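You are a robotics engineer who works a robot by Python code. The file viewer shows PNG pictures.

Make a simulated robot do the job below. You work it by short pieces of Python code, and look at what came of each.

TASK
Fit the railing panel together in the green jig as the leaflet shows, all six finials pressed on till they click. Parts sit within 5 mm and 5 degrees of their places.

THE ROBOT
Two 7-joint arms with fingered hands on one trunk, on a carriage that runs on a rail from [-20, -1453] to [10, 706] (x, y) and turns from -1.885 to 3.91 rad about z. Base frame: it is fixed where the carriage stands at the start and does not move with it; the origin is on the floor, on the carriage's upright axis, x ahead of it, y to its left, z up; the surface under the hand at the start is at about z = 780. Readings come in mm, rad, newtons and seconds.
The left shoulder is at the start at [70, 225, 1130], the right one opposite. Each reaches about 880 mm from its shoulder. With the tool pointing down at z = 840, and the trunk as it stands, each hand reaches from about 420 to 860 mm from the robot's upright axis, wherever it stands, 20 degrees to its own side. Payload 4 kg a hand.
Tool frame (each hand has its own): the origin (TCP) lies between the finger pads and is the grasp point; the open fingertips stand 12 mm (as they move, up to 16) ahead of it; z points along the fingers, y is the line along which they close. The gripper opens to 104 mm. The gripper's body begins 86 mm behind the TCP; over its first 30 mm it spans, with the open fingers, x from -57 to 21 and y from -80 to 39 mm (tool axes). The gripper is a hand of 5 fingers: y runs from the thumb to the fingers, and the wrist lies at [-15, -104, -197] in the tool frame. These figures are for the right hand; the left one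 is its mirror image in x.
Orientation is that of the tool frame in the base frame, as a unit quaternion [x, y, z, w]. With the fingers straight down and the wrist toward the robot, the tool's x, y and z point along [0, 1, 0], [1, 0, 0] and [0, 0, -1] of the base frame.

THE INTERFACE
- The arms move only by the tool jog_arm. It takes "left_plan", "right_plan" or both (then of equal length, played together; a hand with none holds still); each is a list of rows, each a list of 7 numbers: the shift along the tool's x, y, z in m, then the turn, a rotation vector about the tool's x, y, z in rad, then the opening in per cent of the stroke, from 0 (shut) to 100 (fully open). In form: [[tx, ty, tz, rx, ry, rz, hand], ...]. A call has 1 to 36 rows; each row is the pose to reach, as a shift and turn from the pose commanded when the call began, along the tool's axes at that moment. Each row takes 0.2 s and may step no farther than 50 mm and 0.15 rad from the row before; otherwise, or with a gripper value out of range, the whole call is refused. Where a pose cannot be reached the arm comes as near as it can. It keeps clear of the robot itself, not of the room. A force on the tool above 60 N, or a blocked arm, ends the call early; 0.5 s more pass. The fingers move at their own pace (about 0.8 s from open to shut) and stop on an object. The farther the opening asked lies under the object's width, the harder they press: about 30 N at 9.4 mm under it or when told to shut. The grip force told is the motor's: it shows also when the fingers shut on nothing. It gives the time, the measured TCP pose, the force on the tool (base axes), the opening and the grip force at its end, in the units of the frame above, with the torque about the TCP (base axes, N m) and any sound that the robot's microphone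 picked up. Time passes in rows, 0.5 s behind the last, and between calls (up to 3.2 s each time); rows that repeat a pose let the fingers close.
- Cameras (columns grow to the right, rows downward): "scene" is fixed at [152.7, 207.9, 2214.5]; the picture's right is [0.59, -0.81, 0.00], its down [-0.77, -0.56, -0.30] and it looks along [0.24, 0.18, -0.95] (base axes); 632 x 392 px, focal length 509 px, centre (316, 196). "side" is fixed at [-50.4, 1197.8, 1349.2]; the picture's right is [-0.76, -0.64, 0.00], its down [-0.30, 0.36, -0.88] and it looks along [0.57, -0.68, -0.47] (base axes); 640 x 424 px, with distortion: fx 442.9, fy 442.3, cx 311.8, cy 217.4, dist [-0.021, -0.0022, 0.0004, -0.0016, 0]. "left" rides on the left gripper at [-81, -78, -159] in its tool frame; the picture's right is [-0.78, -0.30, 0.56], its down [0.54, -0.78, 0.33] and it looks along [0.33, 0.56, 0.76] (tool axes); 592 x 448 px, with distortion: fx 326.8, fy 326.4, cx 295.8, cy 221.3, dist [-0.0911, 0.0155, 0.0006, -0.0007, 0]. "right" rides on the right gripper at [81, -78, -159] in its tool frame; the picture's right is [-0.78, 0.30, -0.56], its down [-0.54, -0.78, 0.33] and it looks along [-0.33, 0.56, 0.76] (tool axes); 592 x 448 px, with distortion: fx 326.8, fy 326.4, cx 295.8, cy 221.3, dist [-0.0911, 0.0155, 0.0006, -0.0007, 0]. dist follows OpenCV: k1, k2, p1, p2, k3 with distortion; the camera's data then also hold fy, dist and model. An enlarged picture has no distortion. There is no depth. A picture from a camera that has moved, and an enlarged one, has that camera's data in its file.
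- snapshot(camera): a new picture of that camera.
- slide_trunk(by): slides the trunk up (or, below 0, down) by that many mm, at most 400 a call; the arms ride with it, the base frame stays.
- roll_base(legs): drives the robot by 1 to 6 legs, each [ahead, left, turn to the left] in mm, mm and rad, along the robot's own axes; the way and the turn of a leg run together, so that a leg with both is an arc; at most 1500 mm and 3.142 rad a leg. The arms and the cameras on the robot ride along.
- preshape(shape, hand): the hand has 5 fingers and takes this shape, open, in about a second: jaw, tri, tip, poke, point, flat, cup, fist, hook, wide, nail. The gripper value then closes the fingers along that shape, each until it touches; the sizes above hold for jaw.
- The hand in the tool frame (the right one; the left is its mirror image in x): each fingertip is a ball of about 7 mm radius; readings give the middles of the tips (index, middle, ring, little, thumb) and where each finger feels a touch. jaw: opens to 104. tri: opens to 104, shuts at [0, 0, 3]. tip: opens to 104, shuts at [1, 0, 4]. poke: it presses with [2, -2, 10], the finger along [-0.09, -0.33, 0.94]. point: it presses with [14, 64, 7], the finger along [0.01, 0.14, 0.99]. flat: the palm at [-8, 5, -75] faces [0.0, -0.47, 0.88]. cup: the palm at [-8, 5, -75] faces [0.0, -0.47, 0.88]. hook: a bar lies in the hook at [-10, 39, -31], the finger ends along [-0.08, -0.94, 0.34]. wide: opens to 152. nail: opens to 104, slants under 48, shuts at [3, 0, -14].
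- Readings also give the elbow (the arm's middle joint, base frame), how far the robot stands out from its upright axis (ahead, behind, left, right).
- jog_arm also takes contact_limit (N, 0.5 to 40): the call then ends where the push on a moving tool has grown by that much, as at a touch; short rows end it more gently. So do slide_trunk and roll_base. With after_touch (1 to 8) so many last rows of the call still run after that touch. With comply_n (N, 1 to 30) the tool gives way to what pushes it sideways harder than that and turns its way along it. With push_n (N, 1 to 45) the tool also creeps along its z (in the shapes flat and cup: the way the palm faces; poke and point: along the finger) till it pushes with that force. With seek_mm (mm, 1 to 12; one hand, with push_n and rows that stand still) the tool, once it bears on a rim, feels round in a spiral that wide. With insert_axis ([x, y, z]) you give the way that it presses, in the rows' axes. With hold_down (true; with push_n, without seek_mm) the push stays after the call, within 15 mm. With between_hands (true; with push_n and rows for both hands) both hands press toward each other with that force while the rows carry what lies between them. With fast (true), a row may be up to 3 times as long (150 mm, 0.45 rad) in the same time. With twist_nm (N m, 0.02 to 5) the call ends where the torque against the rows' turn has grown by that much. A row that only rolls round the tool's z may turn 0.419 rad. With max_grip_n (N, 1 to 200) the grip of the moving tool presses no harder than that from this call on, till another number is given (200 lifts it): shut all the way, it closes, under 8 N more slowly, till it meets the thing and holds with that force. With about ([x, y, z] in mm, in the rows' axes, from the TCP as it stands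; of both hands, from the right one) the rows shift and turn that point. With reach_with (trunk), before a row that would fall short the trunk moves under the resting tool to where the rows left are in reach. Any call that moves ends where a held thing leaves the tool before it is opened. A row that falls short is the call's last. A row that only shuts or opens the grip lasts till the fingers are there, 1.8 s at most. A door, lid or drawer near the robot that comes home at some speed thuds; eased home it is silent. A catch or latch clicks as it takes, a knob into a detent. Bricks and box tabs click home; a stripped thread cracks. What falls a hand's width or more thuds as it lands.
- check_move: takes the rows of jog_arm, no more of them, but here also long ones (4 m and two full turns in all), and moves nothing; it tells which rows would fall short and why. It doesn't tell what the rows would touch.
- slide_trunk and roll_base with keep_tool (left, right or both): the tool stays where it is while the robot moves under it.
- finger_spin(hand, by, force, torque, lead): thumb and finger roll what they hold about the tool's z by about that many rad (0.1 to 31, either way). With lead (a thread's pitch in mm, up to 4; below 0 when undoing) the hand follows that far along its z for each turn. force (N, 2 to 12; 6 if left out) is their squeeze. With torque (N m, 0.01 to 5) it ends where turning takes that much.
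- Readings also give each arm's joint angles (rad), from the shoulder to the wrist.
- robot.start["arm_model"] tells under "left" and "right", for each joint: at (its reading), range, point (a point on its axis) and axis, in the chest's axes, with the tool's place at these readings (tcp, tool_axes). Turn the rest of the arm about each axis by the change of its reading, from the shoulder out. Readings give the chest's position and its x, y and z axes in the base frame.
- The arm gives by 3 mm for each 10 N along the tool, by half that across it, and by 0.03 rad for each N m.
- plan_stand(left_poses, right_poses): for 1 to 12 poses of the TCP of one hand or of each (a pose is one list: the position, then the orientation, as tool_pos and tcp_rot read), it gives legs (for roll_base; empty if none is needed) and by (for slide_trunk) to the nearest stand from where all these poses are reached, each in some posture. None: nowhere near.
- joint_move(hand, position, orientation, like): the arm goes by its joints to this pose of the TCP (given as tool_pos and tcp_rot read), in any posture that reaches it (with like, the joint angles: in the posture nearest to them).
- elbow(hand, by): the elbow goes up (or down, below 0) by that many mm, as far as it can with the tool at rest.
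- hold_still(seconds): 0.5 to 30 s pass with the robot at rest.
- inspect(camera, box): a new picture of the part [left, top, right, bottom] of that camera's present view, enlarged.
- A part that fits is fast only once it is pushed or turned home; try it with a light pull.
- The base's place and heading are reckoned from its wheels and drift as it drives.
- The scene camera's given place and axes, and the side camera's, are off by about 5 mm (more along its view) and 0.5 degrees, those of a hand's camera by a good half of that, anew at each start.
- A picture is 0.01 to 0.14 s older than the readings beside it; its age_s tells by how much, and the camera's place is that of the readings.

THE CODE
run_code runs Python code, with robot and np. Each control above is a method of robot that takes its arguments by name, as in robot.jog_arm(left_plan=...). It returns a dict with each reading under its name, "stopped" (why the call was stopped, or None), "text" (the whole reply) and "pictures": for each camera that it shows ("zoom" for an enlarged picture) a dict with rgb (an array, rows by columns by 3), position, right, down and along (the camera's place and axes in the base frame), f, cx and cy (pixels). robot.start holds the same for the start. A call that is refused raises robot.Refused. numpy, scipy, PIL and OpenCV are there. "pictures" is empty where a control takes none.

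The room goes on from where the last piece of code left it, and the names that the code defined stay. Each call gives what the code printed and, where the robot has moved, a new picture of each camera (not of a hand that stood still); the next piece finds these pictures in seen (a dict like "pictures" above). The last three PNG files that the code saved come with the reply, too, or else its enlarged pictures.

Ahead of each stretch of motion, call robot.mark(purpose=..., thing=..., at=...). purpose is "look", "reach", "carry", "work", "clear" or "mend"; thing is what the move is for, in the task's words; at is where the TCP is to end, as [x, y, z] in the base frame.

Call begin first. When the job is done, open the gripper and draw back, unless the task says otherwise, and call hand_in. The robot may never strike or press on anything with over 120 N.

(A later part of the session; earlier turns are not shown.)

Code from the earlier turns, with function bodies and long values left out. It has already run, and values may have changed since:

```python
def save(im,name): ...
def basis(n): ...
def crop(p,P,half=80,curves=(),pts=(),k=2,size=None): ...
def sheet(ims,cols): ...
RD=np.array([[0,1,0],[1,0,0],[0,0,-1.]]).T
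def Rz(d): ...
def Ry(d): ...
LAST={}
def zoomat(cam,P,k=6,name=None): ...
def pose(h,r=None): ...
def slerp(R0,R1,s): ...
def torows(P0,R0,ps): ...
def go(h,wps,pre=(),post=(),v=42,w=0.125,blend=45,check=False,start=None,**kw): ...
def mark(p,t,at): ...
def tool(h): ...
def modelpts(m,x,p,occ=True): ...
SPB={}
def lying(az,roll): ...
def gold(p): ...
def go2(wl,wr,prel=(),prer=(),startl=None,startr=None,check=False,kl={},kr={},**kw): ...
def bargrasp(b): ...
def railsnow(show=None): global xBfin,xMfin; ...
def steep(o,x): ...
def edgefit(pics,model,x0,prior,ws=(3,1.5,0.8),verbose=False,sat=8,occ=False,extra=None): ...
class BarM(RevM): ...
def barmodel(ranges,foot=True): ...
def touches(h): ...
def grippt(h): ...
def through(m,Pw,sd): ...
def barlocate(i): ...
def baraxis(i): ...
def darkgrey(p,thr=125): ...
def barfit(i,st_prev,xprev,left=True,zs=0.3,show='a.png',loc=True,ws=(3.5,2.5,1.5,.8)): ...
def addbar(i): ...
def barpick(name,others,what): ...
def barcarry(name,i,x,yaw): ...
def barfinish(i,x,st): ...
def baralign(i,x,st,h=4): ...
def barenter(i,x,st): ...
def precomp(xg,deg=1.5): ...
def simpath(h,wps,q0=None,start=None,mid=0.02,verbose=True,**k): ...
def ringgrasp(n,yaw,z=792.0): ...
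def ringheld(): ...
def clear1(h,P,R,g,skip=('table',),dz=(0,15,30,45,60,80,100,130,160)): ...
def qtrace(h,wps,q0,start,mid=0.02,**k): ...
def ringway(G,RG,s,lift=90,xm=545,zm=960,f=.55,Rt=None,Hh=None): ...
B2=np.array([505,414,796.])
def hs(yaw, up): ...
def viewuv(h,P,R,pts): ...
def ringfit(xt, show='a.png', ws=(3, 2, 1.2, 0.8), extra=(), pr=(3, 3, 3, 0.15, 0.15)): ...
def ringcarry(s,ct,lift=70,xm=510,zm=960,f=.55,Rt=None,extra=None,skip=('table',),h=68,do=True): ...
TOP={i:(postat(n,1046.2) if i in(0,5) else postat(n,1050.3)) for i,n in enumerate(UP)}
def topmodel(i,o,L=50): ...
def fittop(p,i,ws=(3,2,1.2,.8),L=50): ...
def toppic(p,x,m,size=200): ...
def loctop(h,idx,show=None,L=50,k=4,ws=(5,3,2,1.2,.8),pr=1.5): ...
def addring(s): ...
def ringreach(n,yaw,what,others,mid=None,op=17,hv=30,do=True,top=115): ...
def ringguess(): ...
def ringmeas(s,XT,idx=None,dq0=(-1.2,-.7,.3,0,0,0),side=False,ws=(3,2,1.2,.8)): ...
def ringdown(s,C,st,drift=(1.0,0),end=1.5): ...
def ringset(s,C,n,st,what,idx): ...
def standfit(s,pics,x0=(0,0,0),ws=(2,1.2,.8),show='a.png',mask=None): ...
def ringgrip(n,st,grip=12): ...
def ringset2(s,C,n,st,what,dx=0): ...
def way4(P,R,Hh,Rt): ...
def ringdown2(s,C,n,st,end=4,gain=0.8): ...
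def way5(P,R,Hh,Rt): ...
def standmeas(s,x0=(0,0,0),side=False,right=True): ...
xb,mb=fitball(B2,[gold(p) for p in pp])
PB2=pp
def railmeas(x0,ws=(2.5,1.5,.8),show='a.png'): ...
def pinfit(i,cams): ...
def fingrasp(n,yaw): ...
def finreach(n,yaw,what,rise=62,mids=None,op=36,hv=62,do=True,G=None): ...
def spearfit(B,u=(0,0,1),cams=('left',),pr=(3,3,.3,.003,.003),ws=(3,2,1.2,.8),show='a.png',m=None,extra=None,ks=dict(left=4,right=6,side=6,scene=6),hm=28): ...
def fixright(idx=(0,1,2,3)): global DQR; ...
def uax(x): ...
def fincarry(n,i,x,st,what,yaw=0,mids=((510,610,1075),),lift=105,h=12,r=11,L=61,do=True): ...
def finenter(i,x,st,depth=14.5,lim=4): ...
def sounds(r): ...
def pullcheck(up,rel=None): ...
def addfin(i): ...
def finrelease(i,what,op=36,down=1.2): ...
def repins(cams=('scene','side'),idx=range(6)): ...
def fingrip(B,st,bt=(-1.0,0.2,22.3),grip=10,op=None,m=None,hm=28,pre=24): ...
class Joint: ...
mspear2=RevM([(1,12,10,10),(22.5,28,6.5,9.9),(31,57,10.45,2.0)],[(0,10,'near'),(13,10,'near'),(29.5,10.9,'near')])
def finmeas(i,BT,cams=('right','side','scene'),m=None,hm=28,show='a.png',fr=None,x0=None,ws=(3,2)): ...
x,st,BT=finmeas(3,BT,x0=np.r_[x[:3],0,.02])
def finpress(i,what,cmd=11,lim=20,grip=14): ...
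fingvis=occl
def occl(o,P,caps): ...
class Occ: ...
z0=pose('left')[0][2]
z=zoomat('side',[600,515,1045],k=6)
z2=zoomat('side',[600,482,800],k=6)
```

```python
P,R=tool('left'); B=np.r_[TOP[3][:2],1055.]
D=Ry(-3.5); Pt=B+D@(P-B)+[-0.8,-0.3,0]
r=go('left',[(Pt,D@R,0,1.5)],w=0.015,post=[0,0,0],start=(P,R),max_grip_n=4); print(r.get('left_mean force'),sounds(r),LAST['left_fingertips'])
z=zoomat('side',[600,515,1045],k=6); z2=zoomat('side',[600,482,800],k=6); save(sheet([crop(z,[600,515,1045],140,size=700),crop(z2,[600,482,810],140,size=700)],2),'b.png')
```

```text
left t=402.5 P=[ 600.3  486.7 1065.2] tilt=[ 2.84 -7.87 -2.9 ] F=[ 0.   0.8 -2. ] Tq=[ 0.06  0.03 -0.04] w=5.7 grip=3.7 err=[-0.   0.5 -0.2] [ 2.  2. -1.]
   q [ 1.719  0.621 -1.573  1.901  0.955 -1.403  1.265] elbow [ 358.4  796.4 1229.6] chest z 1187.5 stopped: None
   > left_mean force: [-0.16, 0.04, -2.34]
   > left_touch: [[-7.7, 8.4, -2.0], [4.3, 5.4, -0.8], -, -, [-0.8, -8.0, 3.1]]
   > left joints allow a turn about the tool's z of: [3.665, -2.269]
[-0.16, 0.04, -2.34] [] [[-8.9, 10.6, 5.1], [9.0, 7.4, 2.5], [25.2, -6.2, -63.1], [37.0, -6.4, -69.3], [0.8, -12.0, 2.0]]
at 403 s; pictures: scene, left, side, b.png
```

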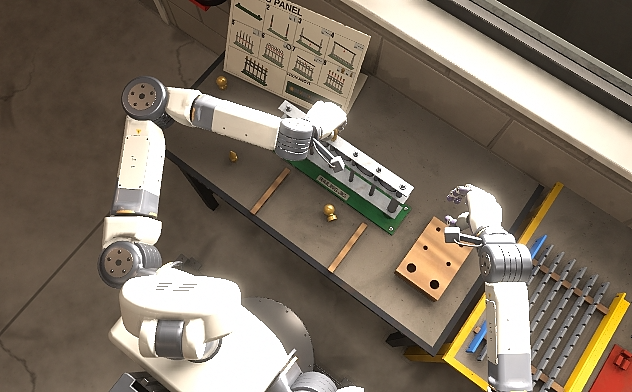

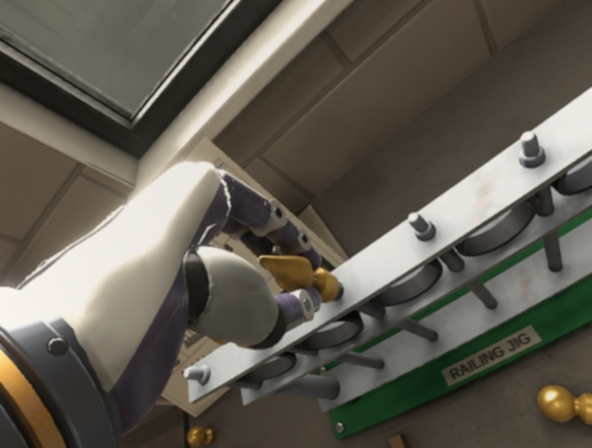

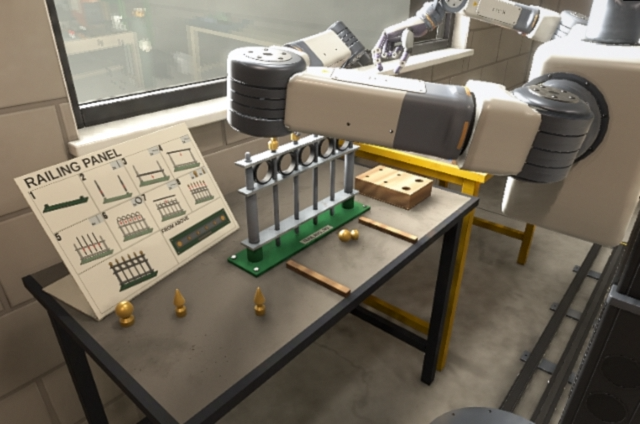

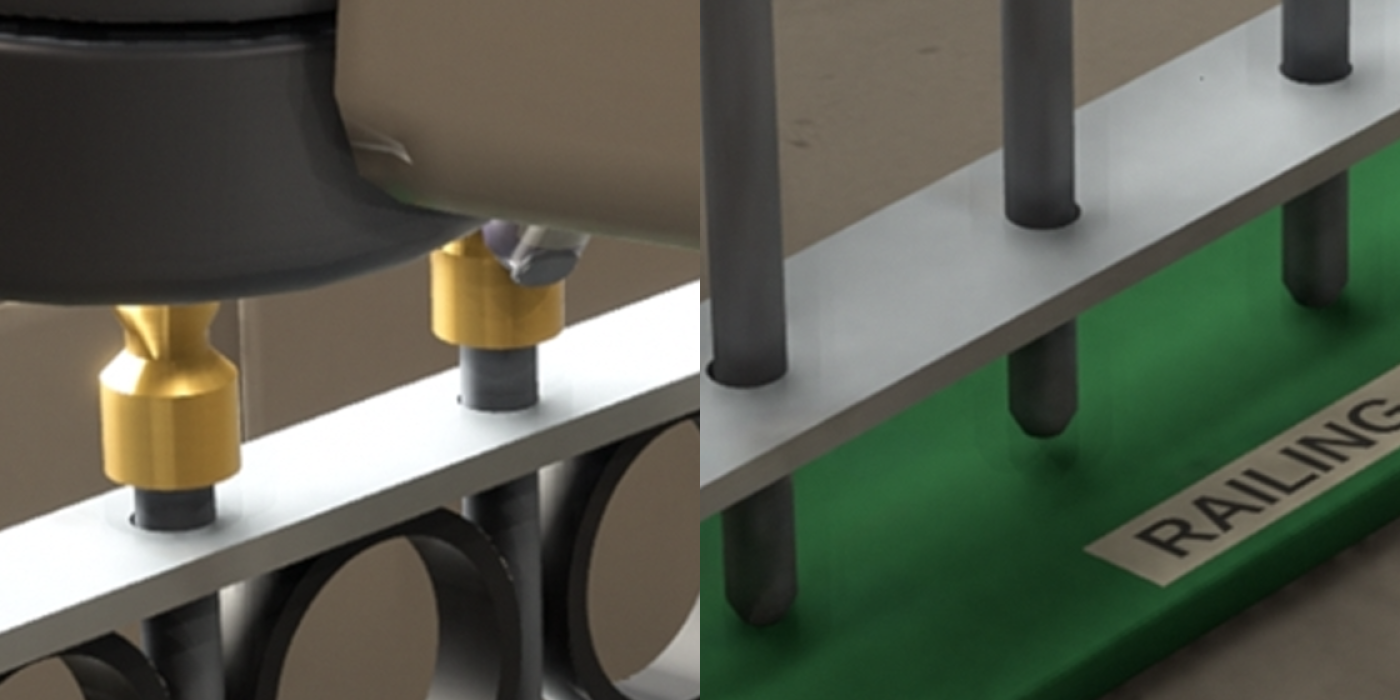

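```python
def finrelease(i,what,op=36,down=1.2):
    P,R=tool('left'); r=go('left',[(P-[0,0,down],R,0,2)],start=(P,R),contact_limit=4)
    mark('clear',what,P+[0,0,80]); go('left',[],pre=[op*.7,op]); addfin(i)
finrelease(3,'second spear finial',down=6.5)
st=finreach('s2',0,'third spear finial',rise=88,mids=[[510,580,1120]])
x=spearfit(SPB['s2']); P,R=st; print(x,'base in tool',R.T@(x[:3]-P)); XS,STS=x,st
```

```text
left t=404.3 P=[ 601.1  486.  1059.8] tilt=[ 2.84 -7.87 -2.9 ] F=[-0.1  0.   0.6] Tq=[ 0.02  0.06 -0.03] w=6.2 grip=2.5 err=[1.1 0.3 1.3] [-1. -1. -1.]
   q [ 1.71   0.621 -1.576  1.902  0.944 -1.398  1.269] elbow [ 361.9  800.1 1224.2] chest z 1187.5 stopped: None
   > left_touch: [[-8.5, 7.8, 0.0], [3.7, 5.1, -0.3], -, -, [-0.9, -8.1, 4.4]]
   > left joints allow a turn about the tool's z of: [3.665, -2.094]
left t=405.7 P=[ 601.1  486.  1059.7] tilt=[ 2.76 -8.11 -2.73] F=[0.  0.1 0.6] Tq=[ 0.02  0.02 -0.01] w=37.7 grip=0.0 err=[ 0.   0.  -0.1] [-2. -4.  3.]
   q [ 1.709  0.621 -1.576  1.904  0.941 -1.398  1.271] elbow [ 361.9  800.1 1224.2] chest z 1187.5 stopped: None
   > left_mean force: [-0.14, -0.23, 0.16]
   > left joints allow a turn about the tool's z of: [3.665, -2.094]
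20 rows; clearances: {'pick3': (13.8, 0, [0, -26, 3, 8]), 'ring4': (35.4, 0, [0, -26, 3, 8]), 'railT': (20.1, 0, [0, -26, 3, 8]), 'fin4': (23.9, 0, [40, 6, -53, 8]), 'fin3': (6.2, 0, [0, -26, 3, 8]), 's2': (22.1, 19, [-9, 26, 4, 8])}
min margin 0.22 max step 0.11 [   1.24    1.47   -1.67    2.18    0.7    -0.84    1.07    0.33  126.16  952.22 1168.32  358.43  758.35 1062.  ]
20 rows: every row is in reach
left fingertips at the last pose, as now bent (base frame): [[488.0, 734.0, 861.0], [487.0, 752.0, 862.0], [455.0, 768.0, 920.0], [454.0, 779.0, 927.0], [436.0, 743.0, 863.0]]
left t=410.1 P=[461.3 742.8 864.6] tilt=[-0.    0.16 -0.14] F=[-0.5 -0.1  0.2] Tq=[ 0.01  0.   -0.03] w=38.5 grip=0.0 err=[-1.5 -0.5 -0.2] [-0.  3. -2.]
   q [ 1.262  1.463 -1.696  2.178  0.695 -0.834  1.075] elbow [ 127.4  950.2 1173.3] chest z 1191.9 stopped: None
   > left joints allow a turn about the tool's z of: [3.665, -2.094]
    left 147 0.14
[464.031 741.589 780.737   0.001   0.002] base in tool [-0.756  3.035 83.879]
at 410 s; pictures: scene, left, side, a.png
```

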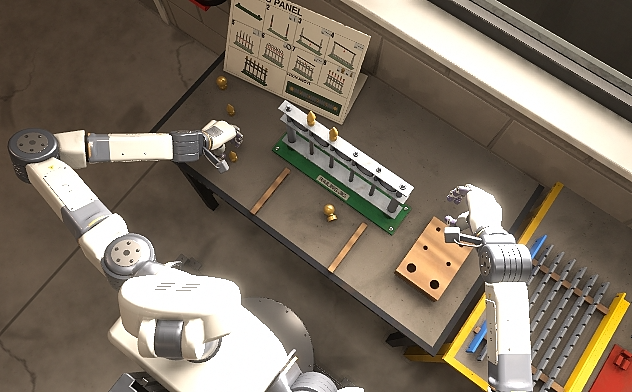

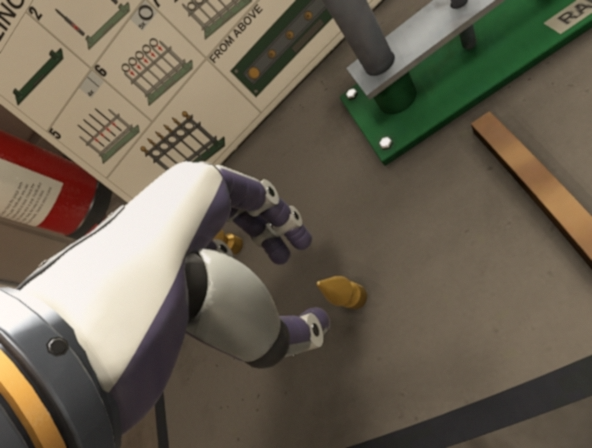

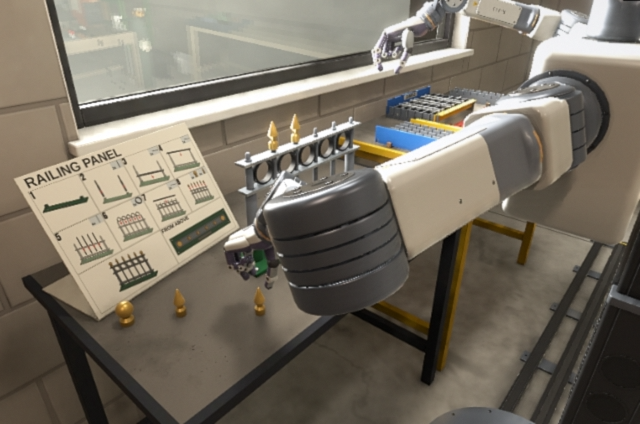

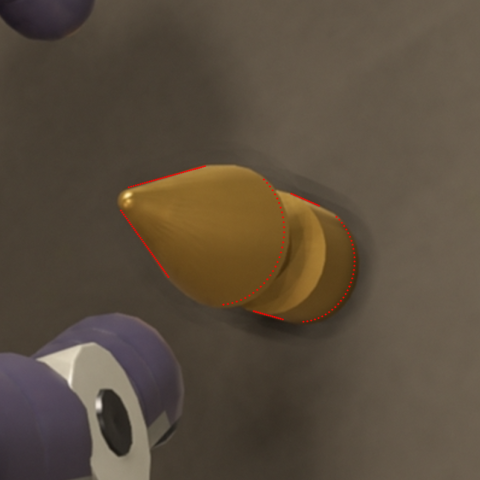

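```python
def seated(i,m=None,cams=('side','scene'),hm=28,show=None):
    m=m or mspear2; B=np.r_[TOP[i][:2],TOP[i][2]-14]; pp=[zoomat(c,B+[0,0,hm],k=6) for c in cams]
    x=edgefit([gold(p) for p in pp],m,np.r_[B,0,0],[2,2,2,.04,.04],ws=(2.5,1.5)); x=edgefit(pp,m,x,[2,2,2,.04,.04],ws=(1.2,.8),sat=4,verbose=True)
    print('finial',i,'base off pin top',(x[:3]-TOP[i]).round(2),'lean',np.degrees(x[3:5]).round(2))
    return [crop(p,x[:3]+[0,0,hm*.8],int(42*p['f']/np.linalg.norm(B-p['position'])),[modelpts(m,x,p,False)],size=400) for p in pp]
save(sheet(seated(4)+seated(3),4),'b.png'); repins()
x,st=fingrip(XS[:3],STS)
```

```text
side 159 0.18    scene 181 0.18
finial 4 base off pin top [ -0.02   0.02 -12.85] lean [0.48 0.66]
    side 143 0.14    scene 162 0.16
finial 3 base off pin top [ -0.25   0.1  -12.7 ] lean [-0.43  1.11]
0 [0.01 0.01 0.13] 1 [ 0.02 -0.13 -0.08] 2 [0.03 0.   0.05] 5 [0.04 0.05 0.02] 
left t=413.4 P=[464.7 743.6 804.6] tilt=[-0.    0.16 -0.14] F=[ 0.6  0.2 -0.5] Tq=[0.   0.02 0.01] w=38.5 grip=0.1 err=[0.8 1.  1.6] [-0. -2. -1.]
   q [ 1.18   1.374 -1.794  2.066  0.489 -0.733  1.239] elbow [ 156.9  946.2 1156.2] chest z 1194.9 stopped: None
   > left joints allow a turn about the tool's z of: [0.349, -2.094]
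    left 148 0.2
base in tool [-1.103 -1.038 23.136]
left t=416.6 P=[462.2 743.1 803.8] tilt=[-0.    0.16 -0.14] F=[ 1.2 -0.2  0.4] Tq=[ 0.02 -0.01  0.  ] w=10.0 grip=8.0 err=[-1.2 -0.5 -0.3] [-0. -2. -1.]
   q [ 1.178  1.377 -1.794  2.07   0.483 -0.733  1.241] elbow [ 152.5  949.3 1156.6] chest z 1194.9 stopped: None
   > left_mean force: [-0.15, -0.11, 0.54]
   > left_touch: [[-6.0, 6.4, 2.1], [4.9, 7.8, 11.2], -, -, [-0.5, -6.2, 2.5]]
   > left joints allow a turn about the tool's z of: [0.349, -2.094]
[[-8.8, 10.8, 4.1], [9.4, 11.3, 4.1], [24.0, -7.5, -61.9], [34.8, -7.9, -66.8], [0.3, -11.5, 1.9]]
    left 135 0.17
base in tool [-1.748 -0.853 22.378] lean [6.397 3.207]
at 417 s; pictures: scene, left, side, b.png, a.png
```

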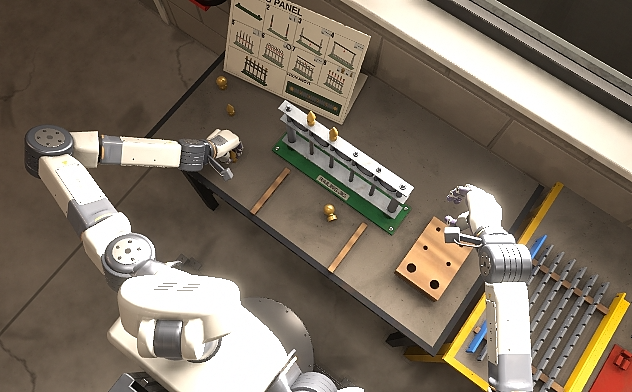

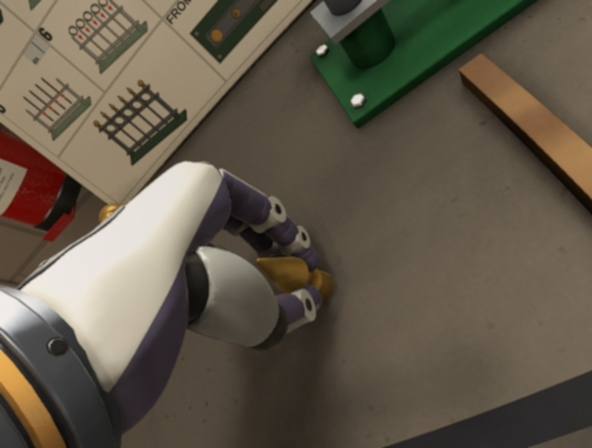

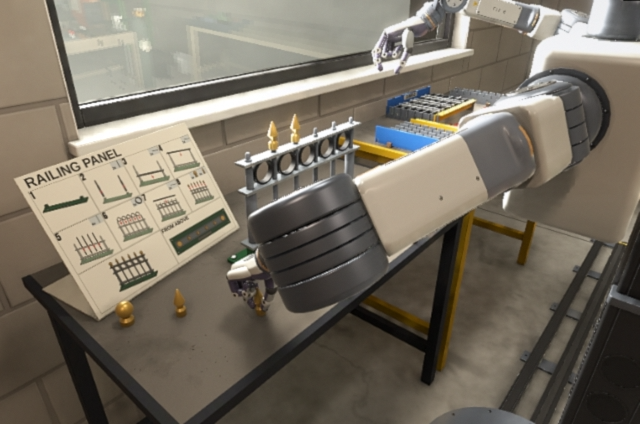

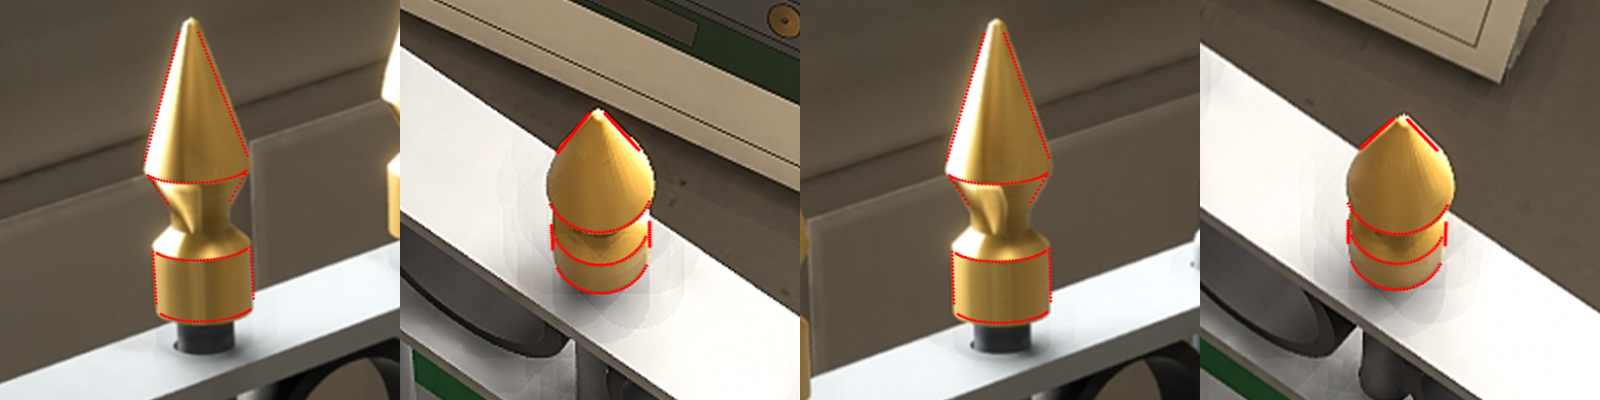

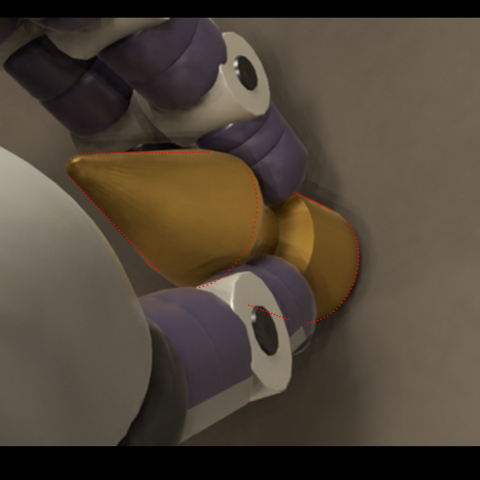

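```python
BT=fincarry('s2',2,x,st,'third spear finial',yaw=-3,mids=([495,560,1040],[530,440,1100]),lift=70)
x,st,BT=finmeas(2,BT)
```

```text
20 rows; clearances: {'pick2': (8.9, 19, [-1, 0, 15, 11]), 'railT': (29.7, 19, [-1, 0, 15, 11])}
min margin 0.18 [   1.72    0.41   -1.53    1.77    0.99   -1.5     1.3     0.51  391.14  731.97 1243.79  473.82  423.24 1270.07]
20 rows: every row is in reach
left fingertips at the last pose, as now bent (base frame): [[610.0, 404.0, 1081.0], [611.0, 422.0, 1082.0], [587.0, 434.0, 1145.0], [586.0, 445.0, 1152.0], [588.0, 414.0, 1081.0]]
left t=421.0 P=[ 599.6  412.7 1082.7] tilt=[ 3.   -6.24 -2.82] F=[ 0.6 -0.3 -1.2] Tq=[0.01 0.04 0.02] w=8.7 grip=10.4 err=[ 1.3  0.1 -1.9] [-2. -1.  3.]
   q [ 1.726  0.403 -1.531  1.765  0.988 -1.496  1.306] elbow [ 392.5  730.8 1239.1] chest z 1191.8 stopped: None
   > left_touch: [[-5.8, 6.6, 1.9], [4.1, 7.1, 9.6], -, -, [-1.0, -7.1, 2.1]]
   > left joints allow a turn about the tool's z of: [2.793, -2.269]
[[-8.6, 9.9, 4.6], [9.2, 9.8, 4.3], [25.6, -4.6, -65.0], [37.6, -5.4, -70.2], [-1.5, -10.8, 1.5]]
  locate right dq [-0.1  0.3 -0.3 -1.1 -0.2  0.4] rms 0.27 n 4
  fixright [-1.3 -0.3 -0.9 -1.1  1.7 -1.4] rms 0.64 6
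    left 149 0.11    right 135 0.13    side 89 0.26    scene 42 0.16
base [ 600.82  411.72 1060.37] off pin [ 0.98 -0.28 10.18] lean [-0.53  0.43] left cam off [-2.3 -2.   1.8] in tool [-1.9 -0.8 22.2]
at 421 s; pictures: scene, left, side, a.png
```

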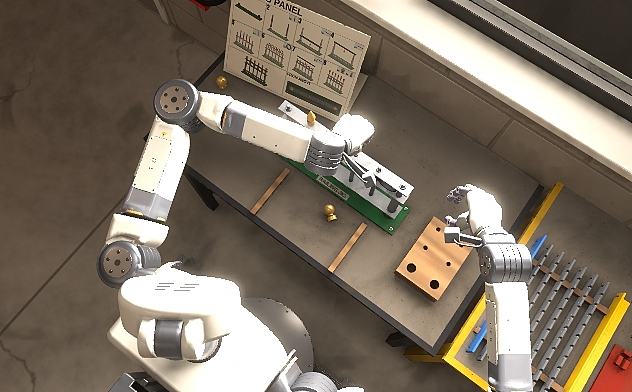

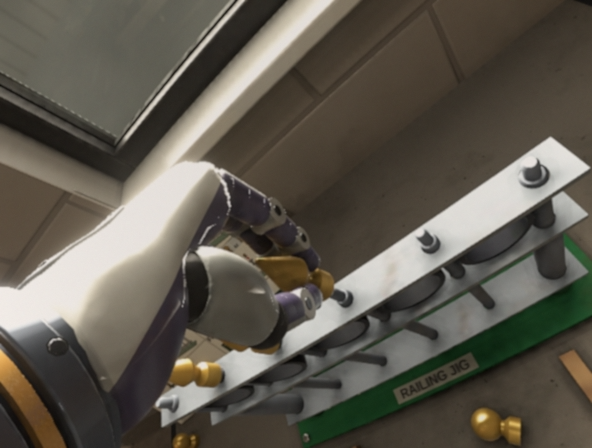

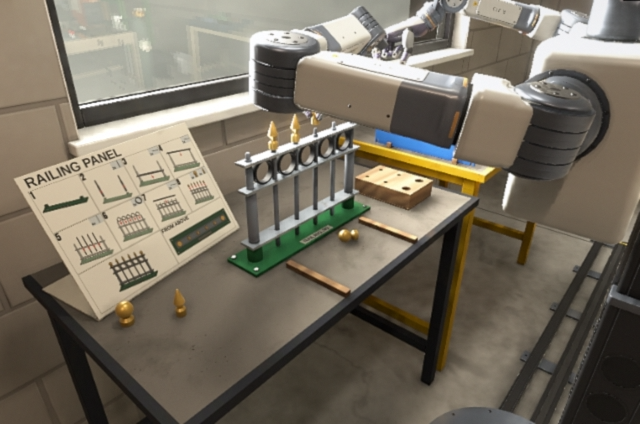

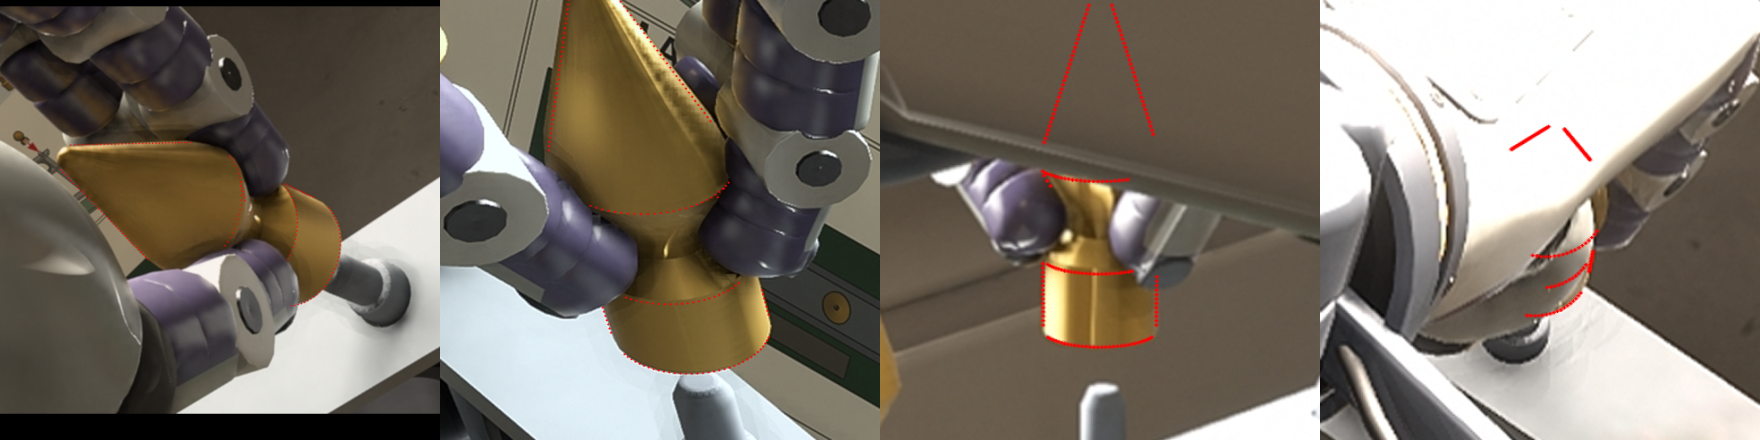

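```python
z0=pose('left')[0][2]; r=finenter(2,x,st,depth=11.5); sunk=x[2]-(z0-pose('left')[0][2])-TOP[2][2]; print('base below pin top',sunk,sounds(r))
if sunk<-7 and r['stopped'] is None: r=finpress(2,'third spear finial',cmd=15.5,lim=24,grip=14); print(r['text'])
```

```text
left t=423.4 P=[ 598.3  412.3 1063.4] tilt=[ 3.41 -6.   -2.65] F=[ 1.1  0.2 -1.5] Tq=[-0.04  0.02 -0.01] w=8.4 grip=10.1 err=[-0.3 -0.3  2.4] [ 0. -6.  0.]
   q [ 1.719  0.403 -1.571  1.773  0.974 -1.471  1.332] elbow [ 392.3  732.7 1235.6] chest z 1190.0 stopped: None
   > left_touch: [[-6.4, 7.0, 2.7], [5.0, 7.0, 9.8], -, -, [-0.4, -7.1, 2.1]]
   > left joints allow a turn about the tool's z of: [2.793, -2.443]
base below pin top -9.117986635214265 []
left t=426.0 P=[ 599.   412.4 1058.8] tilt=[ 3.41 -6.49 -2.65] F=[ 0.1  1.6 18.7] Tq=[ 0.02 -0.06  0.04] w=8.6 grip=14.2 err=[ 0.6 -0.5 10.9] [-1. -9.  0.]
   q [ 1.707  0.405 -1.574  1.775  0.953 -1.466  1.337] elbow [ 391.   731.4 1231.8] chest z 1189.1 stopped: None
   > left_touch: [[-6.5, 6.3, 3.4], [3.4, 7.0, 10.5], -, -, [-0.3, -7.2, 4.1]]
   > left joints allow a turn about the tool's z of: [2.967, -2.443]
   > heard: snap
SOUND [('heard', 'snap'), 'heard: snap']
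time_s: 426.0
left_tool_pos: [598.9, 413.2, 1058.8]
left_tcp_rot: [0.722, 0.689, 0.061, 0.019]
left_contact_force: [0.1, 1.6, 18.7]
left_wrist_torque: [0.02, -0.06, 0.04]
left_grip_width: 8.6
left_grasp_force: 14.2
left_shape: tri
left_fingertips: [[-10.2, 8.3, 4.3], [8.6, 9.5, 2.4], [25.6, -4.6, -65.0], [37.6, -5.4, -70.2], [-0.6, -9.9, 2.0]]
left_touch: [[-6.5, 6.3, 3.4], [3.4, 7.0, 10.5], -, -, [-0.3, -7.2, 4.1]]
left_joint angles: [1.707, 0.405, -1.574, 1.775, 0.953, -1.466, 1.337]
left_elbow: [391.0, 731.4, 1231.8]
right_tool_pos: [567.0, 150.7, 1159.7]
right_tcp_rot: [0.567, 0.802, 0.158, -0.106]
right_contact_force: [-0.1, 1.0, 0.3]
right_wrist_torque: [0.01, 0.01, 0.04]
right_grip_width: 29.7
right_grasp_force: 0.0
right_shape: tri
right_fingertips: [[7.9, 22.0, 4.4], [-8.9, 22.4, 4.5], [-25.2, -7.1, -55.3], [-35.9, -8.2, -62.0], [-0.2, -23.0, 3.5]]
right_joint angles: [1.941, 1.175, -1.632, 1.799, -1.314, 0.963, -2.724]
right_elbow: [214.3, -140.2, 1244.2]
left joints allow a turn about the tool's z of: [2.967, -2.443]
trunk travel left (down, up): [-686.0, 254.0]
robot x, y, heading: [5.4, 390.7, -0.003]
stands out: [641.0, 228.0, 536.0, 2067.0]
chest position: [4.1, 391.9, 1189.1]
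chest axes: [[1.0, -0.0001, 0.0022], [0.0001, 1.0, 0.0], [-0.0022, 0.0, 1.0]]
heard: snap
at 426 s; pictures: scene, left, side
```

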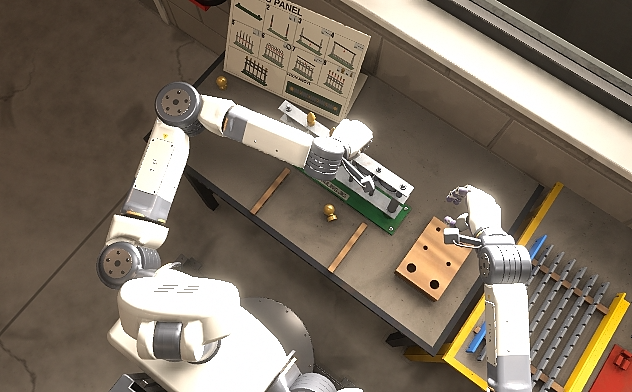

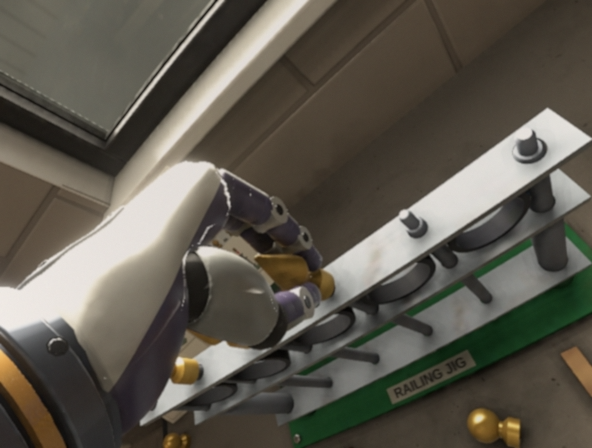

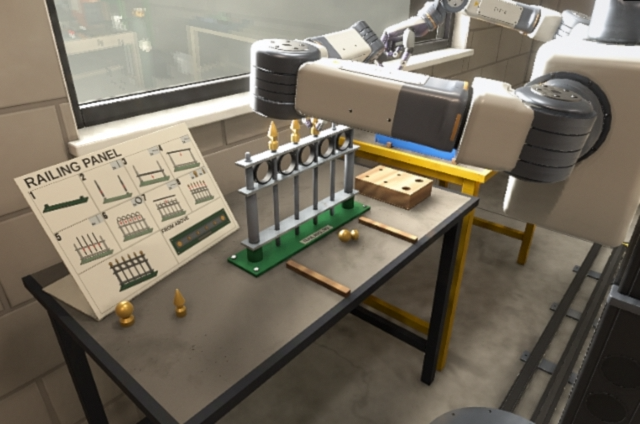

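```python
def pullcheck(up,grip=6):
    z0=pose('left')[0][2]; P,R=tool('left'); r=go('left',[(P+[0,0,up],R,0,3.5)],post=[0,0,0],start=(P,R),max_grip_n=grip)
    print('mean force',r.get('left_mean force'),sounds(r),'rose',pose('left')[0][2]-z0); return r
r=pullcheck(16.5)
z=zoomat('side',[600,412,1045],k=6); z2=zoomat('side',[600,412,800],k=6); save(sheet([crop(z,[600,412,1045],140,size=600),crop(z2,[600,412,810],140,size=600)],2),'b.png')
```

```text
left t=428.1 P=[ 599.6  413.4 1062.3] tilt=[ 3.49 -5.59 -2.73] F=[-0.5 -0.6 -2.6] Tq=[ 0.    0.03 -0.01] w=8.2 grip=6.3 err=[  0.9   0.6 -13.4] [ 2. 17. -1.]
   q [ 1.714  0.401 -1.562  1.768  0.977 -1.48   1.321] elbow [ 395.8  731.5 1234.9] chest z 1188.9 stopped: None
   > left_mean force: [-0.26, 0.48, -2.46]
   > left_touch: [[-5.5, 7.9, 0.5], [5.4, 7.8, 8.3], -, -, [-1.2, -6.8, 2.6]]
   > left joints allow a turn about the tool's z of: [2.793, -2.443]
mean force [-0.26, 0.48, -2.46] [] rose 3.5
at 428 s; pictures: scene, left, side, b.png
```

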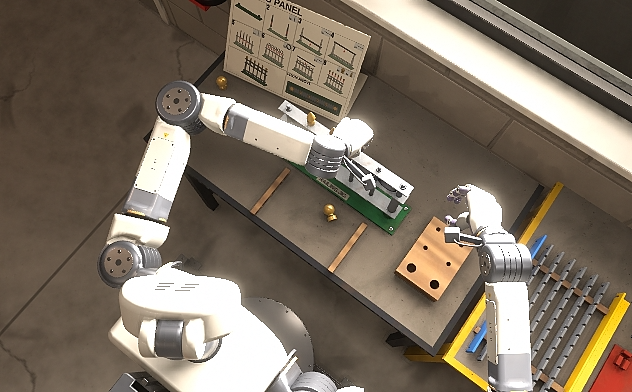

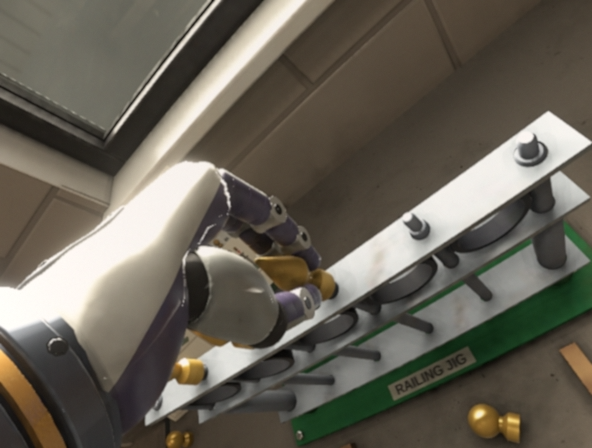

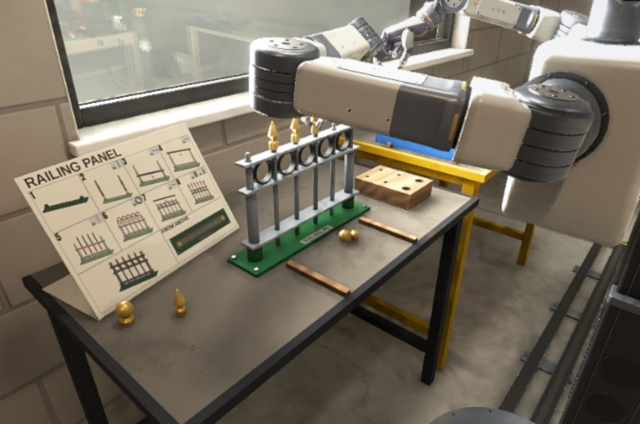

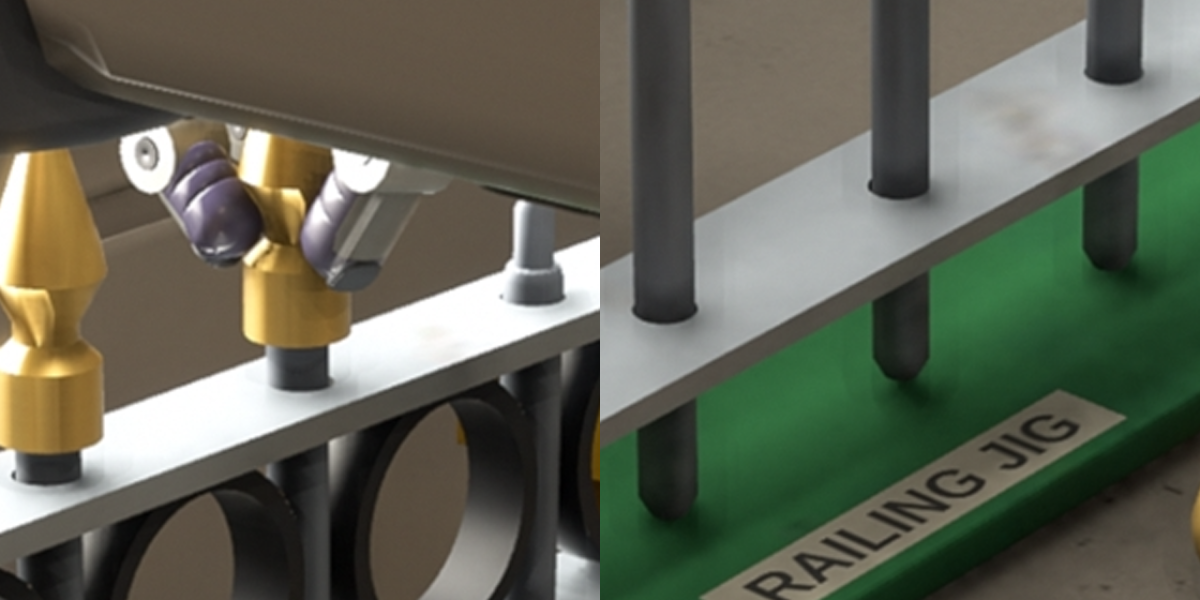

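```python
finrelease(2,'third spear finial',down=3.5)
class BallM:
    def __init__(s,u0,hc=31.6,rb=15.65,rc=12.7,hl=9.5,free=False):
        s.u0=np.array(u0,float)/np.linalg.norm(u0); s.a,s.b=(np.array([1.,0,0]),np.array([0,1.,0])) if abs(s.u0[2])>.9 else basis(s.u0); s.p=(hc,rb,rc,hl); s.free=free; s.c={}
    def axis(s,x): u=s.u0+x[3]*s.a+x[4]*s.b; return u/np.linalg.norm(u)
    def __call__(s,x,o):
        hc,rb,rc,hl=x[5:9] if s.free else s.p; u=s.axis(x); B=x[:3]; C=B+u*hc; v=C-o; D=np.linalg.norm(v); v/=D
        a=u-v*(u@v); a/=np.linalg.norm(a); b=np.cross(v,a); t=np.radians(np.arange(0,360,5)); n=np.outer(np.cos(t),a)+np.outer(np.sin(t),b)
        P1=C+(n*np.sqrt(1-(rb/D)**2)-v*rb/D)*rb; T1=np.cross(v,n)
        e=o-B; ho=e@u; e=e-u*ho; De=np.linalg.norm(e); e/=De; f=np.cross(u,e); c=rc/De; Ps=[P1];Ts=[T1]; hh=np.linspace(1,hl-1,10)
        for sg in(1,-1): Ps.append(B+hh[:,None]*u+rc*(c*e+sg*np.sqrt(1-c*c)*f)); Ts.append(np.tile(u,(10,1)))
        t=np.radians(np.arange(0,360,5)); rad=np.outer(np.cos(t),e)+np.outer(np.sin(t),f); near=np.cos(t)>0.15
        Ps+=[B+rc*rad,B+hl*u+rc*rad]; Ts+=[np.cross(u,rad)]*2
        P=np.vstack(Ps); s._t=np.vstack(Ts); N=np.cross(s._t,o-P); N/=np.linalg.norm(N,axis=1)[:,None]
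        k=tuple(o.round())
        if k not in s.c:
            w=o-P; w/=np.linalg.norm(w,axis=1)[:,None]; Q=P[:,None]+w[:,None]*np.arange(2,45,1.)[None,:,None]-B; h=Q@u; r=np.linalg.norm(Q-h[...,None]*u,axis=2)
            ins=(np.linalg.norm(Q-u*hc,axis=2)<rb-.25)|((h>0.1)&(h<hl)&(r<rc-.25))|((h>=hl)&(h<18)&(r<np.maximum(6.8,rc-.25-(h-hl)*1.2)))
            s.c[k]=~ins.any(1)&np.r_[(P1-B)@u>19,np.ones(len(P)-72,bool)]
        return P,N,s.c[k]
u0=np.array([np.cos(np.radians(57)),np.sin(np.radians(57)),.09]); u0/=np.linalg.norm(u0)
mb=BallM(u0,free=True); x=np.r_[xb[:3]-u0*31.6,0,0,31.6,15.65,12.7,9.5]
x=edgefit([gold(p) for p in PB2],mb,x,[3,3,2,.2,.1,.01,.01,.01,.01],ws=(5,3,2)); mb.c={}
x=edgefit(PB2,mb,x,[3,3,2,.2,.1,1,.5,.5,1],ws=(1.5,1,.7),sat=4,verbose=True); UB=mb.axis(x); BB=x[:3].copy(); BP=tuple(x[5:]); print(x,UB,np.degrees(np.arctan2(UB[1],UB[0])),np.degrees(np.arcsin(UB[2])),BB+UB*BP[0])
save(sheet([crop(p,BB+UB*20,int(38*p['f']/np.linalg.norm(B2-p['position'])),[modelpts(mb,x,p,False)],size=440) for p in PB2],4),'a.png')
```

```text
left t=429.2 P=[ 599.1  414.2 1059.3] tilt=[ 3.49 -5.59 -2.73] F=[ 0.2 -0.2 -0.8] Tq=[ 0.02  0.01 -0.06] w=7.9 grip=6.4 err=[0.4 0.7 0.1] [-2.  1. -1.]
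   q [ 1.709  0.401 -1.564  1.77   0.97  -1.478  1.325] elbow [ 393.1  732.4 1233.3] chest z 1188.9 stopped: None
   > left_touch: [[-6.0, 8.2, -0.6], [5.2, 7.4, 8.4], -, -, [-1.2, -7.1, 3.1]]
   > left joints allow a turn about the tool's z of: [2.793, -2.443]
left t=430.8 P=[ 598.9  413.9 1059.2] tilt=[ 3.49 -5.59 -2.73] F=[-0.5  0.5 -0.3] Tq=[ 0.01 -0.02 -0.01] w=38.3 grip=0.1 err=[-0.2 -0.3 -0.1] [0. 0. 0.]
   q [ 1.707  0.401 -1.564  1.772  0.97  -1.478  1.325] elbow [ 393.1  732.4 1233.3] chest z 1188.9 stopped: None
   > left_mean force: [0.08, 0.01, 0.06]
   > left joints allow a turn about the tool's z of: [2.793, -2.443]
    left 176 0.1    right 185 0.07    side 155 0.1    scene 178 0.1
[482.966 390.416 793.289   0.015  -0.023  31.965  15.851  12.927  10.054] [0.562 0.824 0.073] 55.707643625034954 4.20370655196586 [500.927 416.753 795.632]
at 431 s; pictures: scene, left, side, a.png
```

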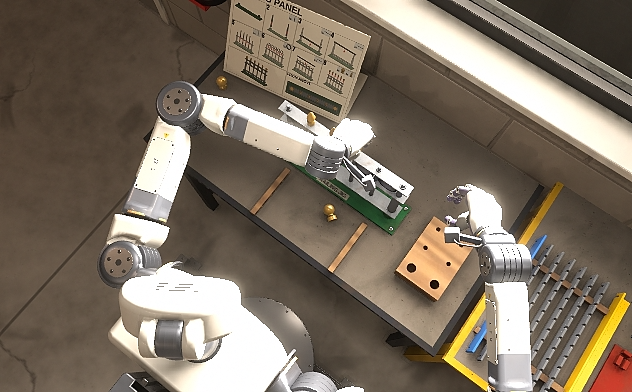

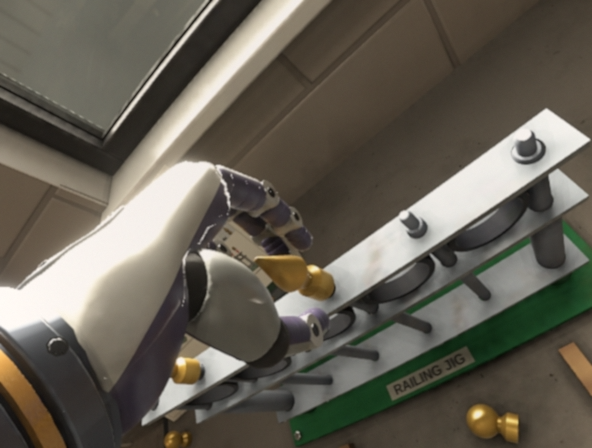

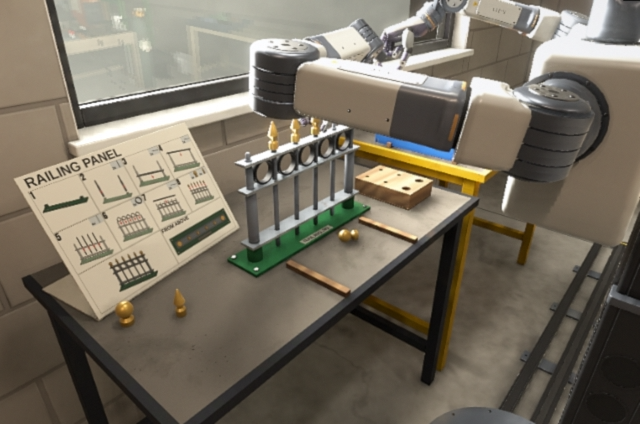

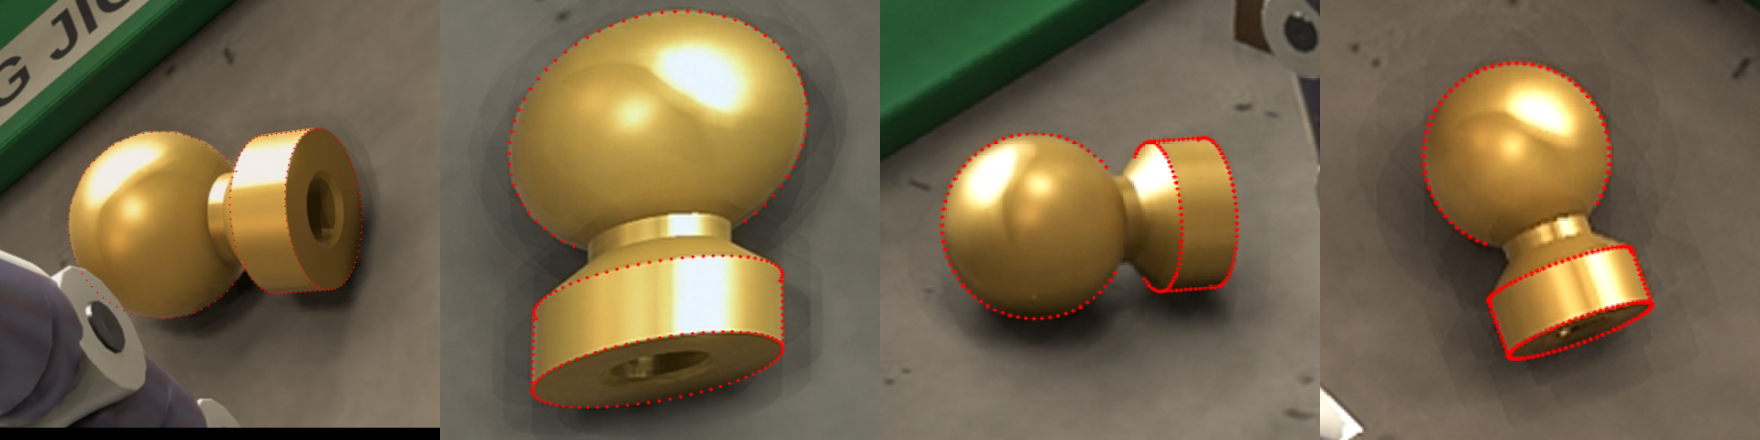

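```python
BP=(32,15.9,12.95,10); CB=BB+UB*32; yB=55.7-90; RB=Rz(yB)@RD
GB=CB-RB@np.array([0,-0.3,3.3]); print(GB,clear1('left',GB,RB,48,skip=('table','b2'),dz=(0,15,30,45,60,80,100,130,160,200,240)))
finreach('b2',yB,'ball finial',rise=88,mids=[[485,425,1135]],op=46,hv=42,G=GB,do=False)
P0,R0=tool('left')
for yaw in (-10,0,10,20):
    R1=hs(yaw,1); Hh=TOP[0]+[0,0,12+32]-R1@np.array([0,-.3,3.3])
    w2=[(GB+[-10,0,70],RB,0,18),([490,350,1000],slerp(RB,R1,.55),0,38),(Hh+[-50,5,12],R1,0,30),(Hh,R1,0,9),(Hh-[0,0,28],R1,0,9)]
    q=simpath('left',[(P0+[0,0,88],R0,0),([485,425,1135],RB,0),(GB,RB,0)],start=(P0,R0),mid=.005,verbose=False); t=qtrace('left',w2,q,(GB,RB),mid=.005); print(yaw,t[:,7].min().round(2),t[-1].round(2))
    print('   ',robot.check_move(left_plan=torows(P0,R0,[(P0+[0,0,88],R0,0),([485,425,1135],RB,0),(GB,RB,0)]+[(np.array(w[0],float),w[1],0) for w in w2]))['text'].split('\n')[0], clear1('left',Hh-[0,0,26],R1,46,skip=('table','postR'),dz=(0,15,30)))
```

```text
[501.195 416.613 798.935] {'railB': 26, 'plate': 13, 'pick2': 37, 'railM': 23, 'ring3': 30, 'ring2': 40, 'railT': 23, 'fin2': 33, 'fin3': 42}
19 rows; clearances: {'pick2': (14.5, 0, [0, -26, 3, 8]), 'ring3': (30.5, 14, [44, 26, -86, 15]), 'ring2': (38.2, 0, [-9, 26, 4, 8]), 'railT': (20.6, 0, [0, -26, 3, 8]), 'fin3': (26.8, 0, [40, 6, -53, 8]), 'fin2': (7.5, 1, [-9, 26, 4, 8]), 'railM': (22.7, 15, [44, 26, -86, 15]), 'b2': (25.9, 18, [-9, 31, 4, 8]), 'railB': (35.3, 18, [9, 40, -15, 8])}
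min margin 0.38 max step 0.13 [   1.25    0.61   -1.67    1.96    0.68   -1.      1.      0.55  350.28  794.85 1095.05  423.4   487.84 1038.13]
19 rows: every row is in reach
left fingertips at the last pose, as now bent (base frame): [[518.0, 396.0, 837.0], [529.0, 410.0, 837.0], [510.0, 442.0, 896.0], [515.0, 452.0, 904.0], [481.0, 432.0, 839.0]]
-10 0.24 [   1.37    0.38   -1.7     1.9    -0.38   -0.73    0.19    0.61  391.81  724.38 1121.99  419.1   408.03 1077.06]
    every row is in reach {'pick1': 21, 'ring1': 33, 'railT': 19}
0 0.26 [   1.42    0.28   -1.76    1.9    -0.32   -1.02    0.2     0.62  404.    690.06 1135.43  397.98  374.79 1077.06]
    every row is in reach {'pick1': 26, 'ring1': 33, 'railT': 19}
10 0.3 [   1.46    0.16   -1.81    1.85   -0.24   -1.26    0.22    0.56  412.27  649.79 1147.86  382.95  338.39 1077.06]
    every row is in reach {'pick1': 32, 'ring1': 34, 'railT': 18}
20 0.3 [   1.52    0.02   -1.86    1.77   -0.14   -1.48    0.28    0.42  415.5   605.03 1166.9   374.47  299.93 1077.06]
    every row is in reach {'pick1': 34, 'ring1': 34, 'railT': 18}
at 431 s; pictures: scene, side
```

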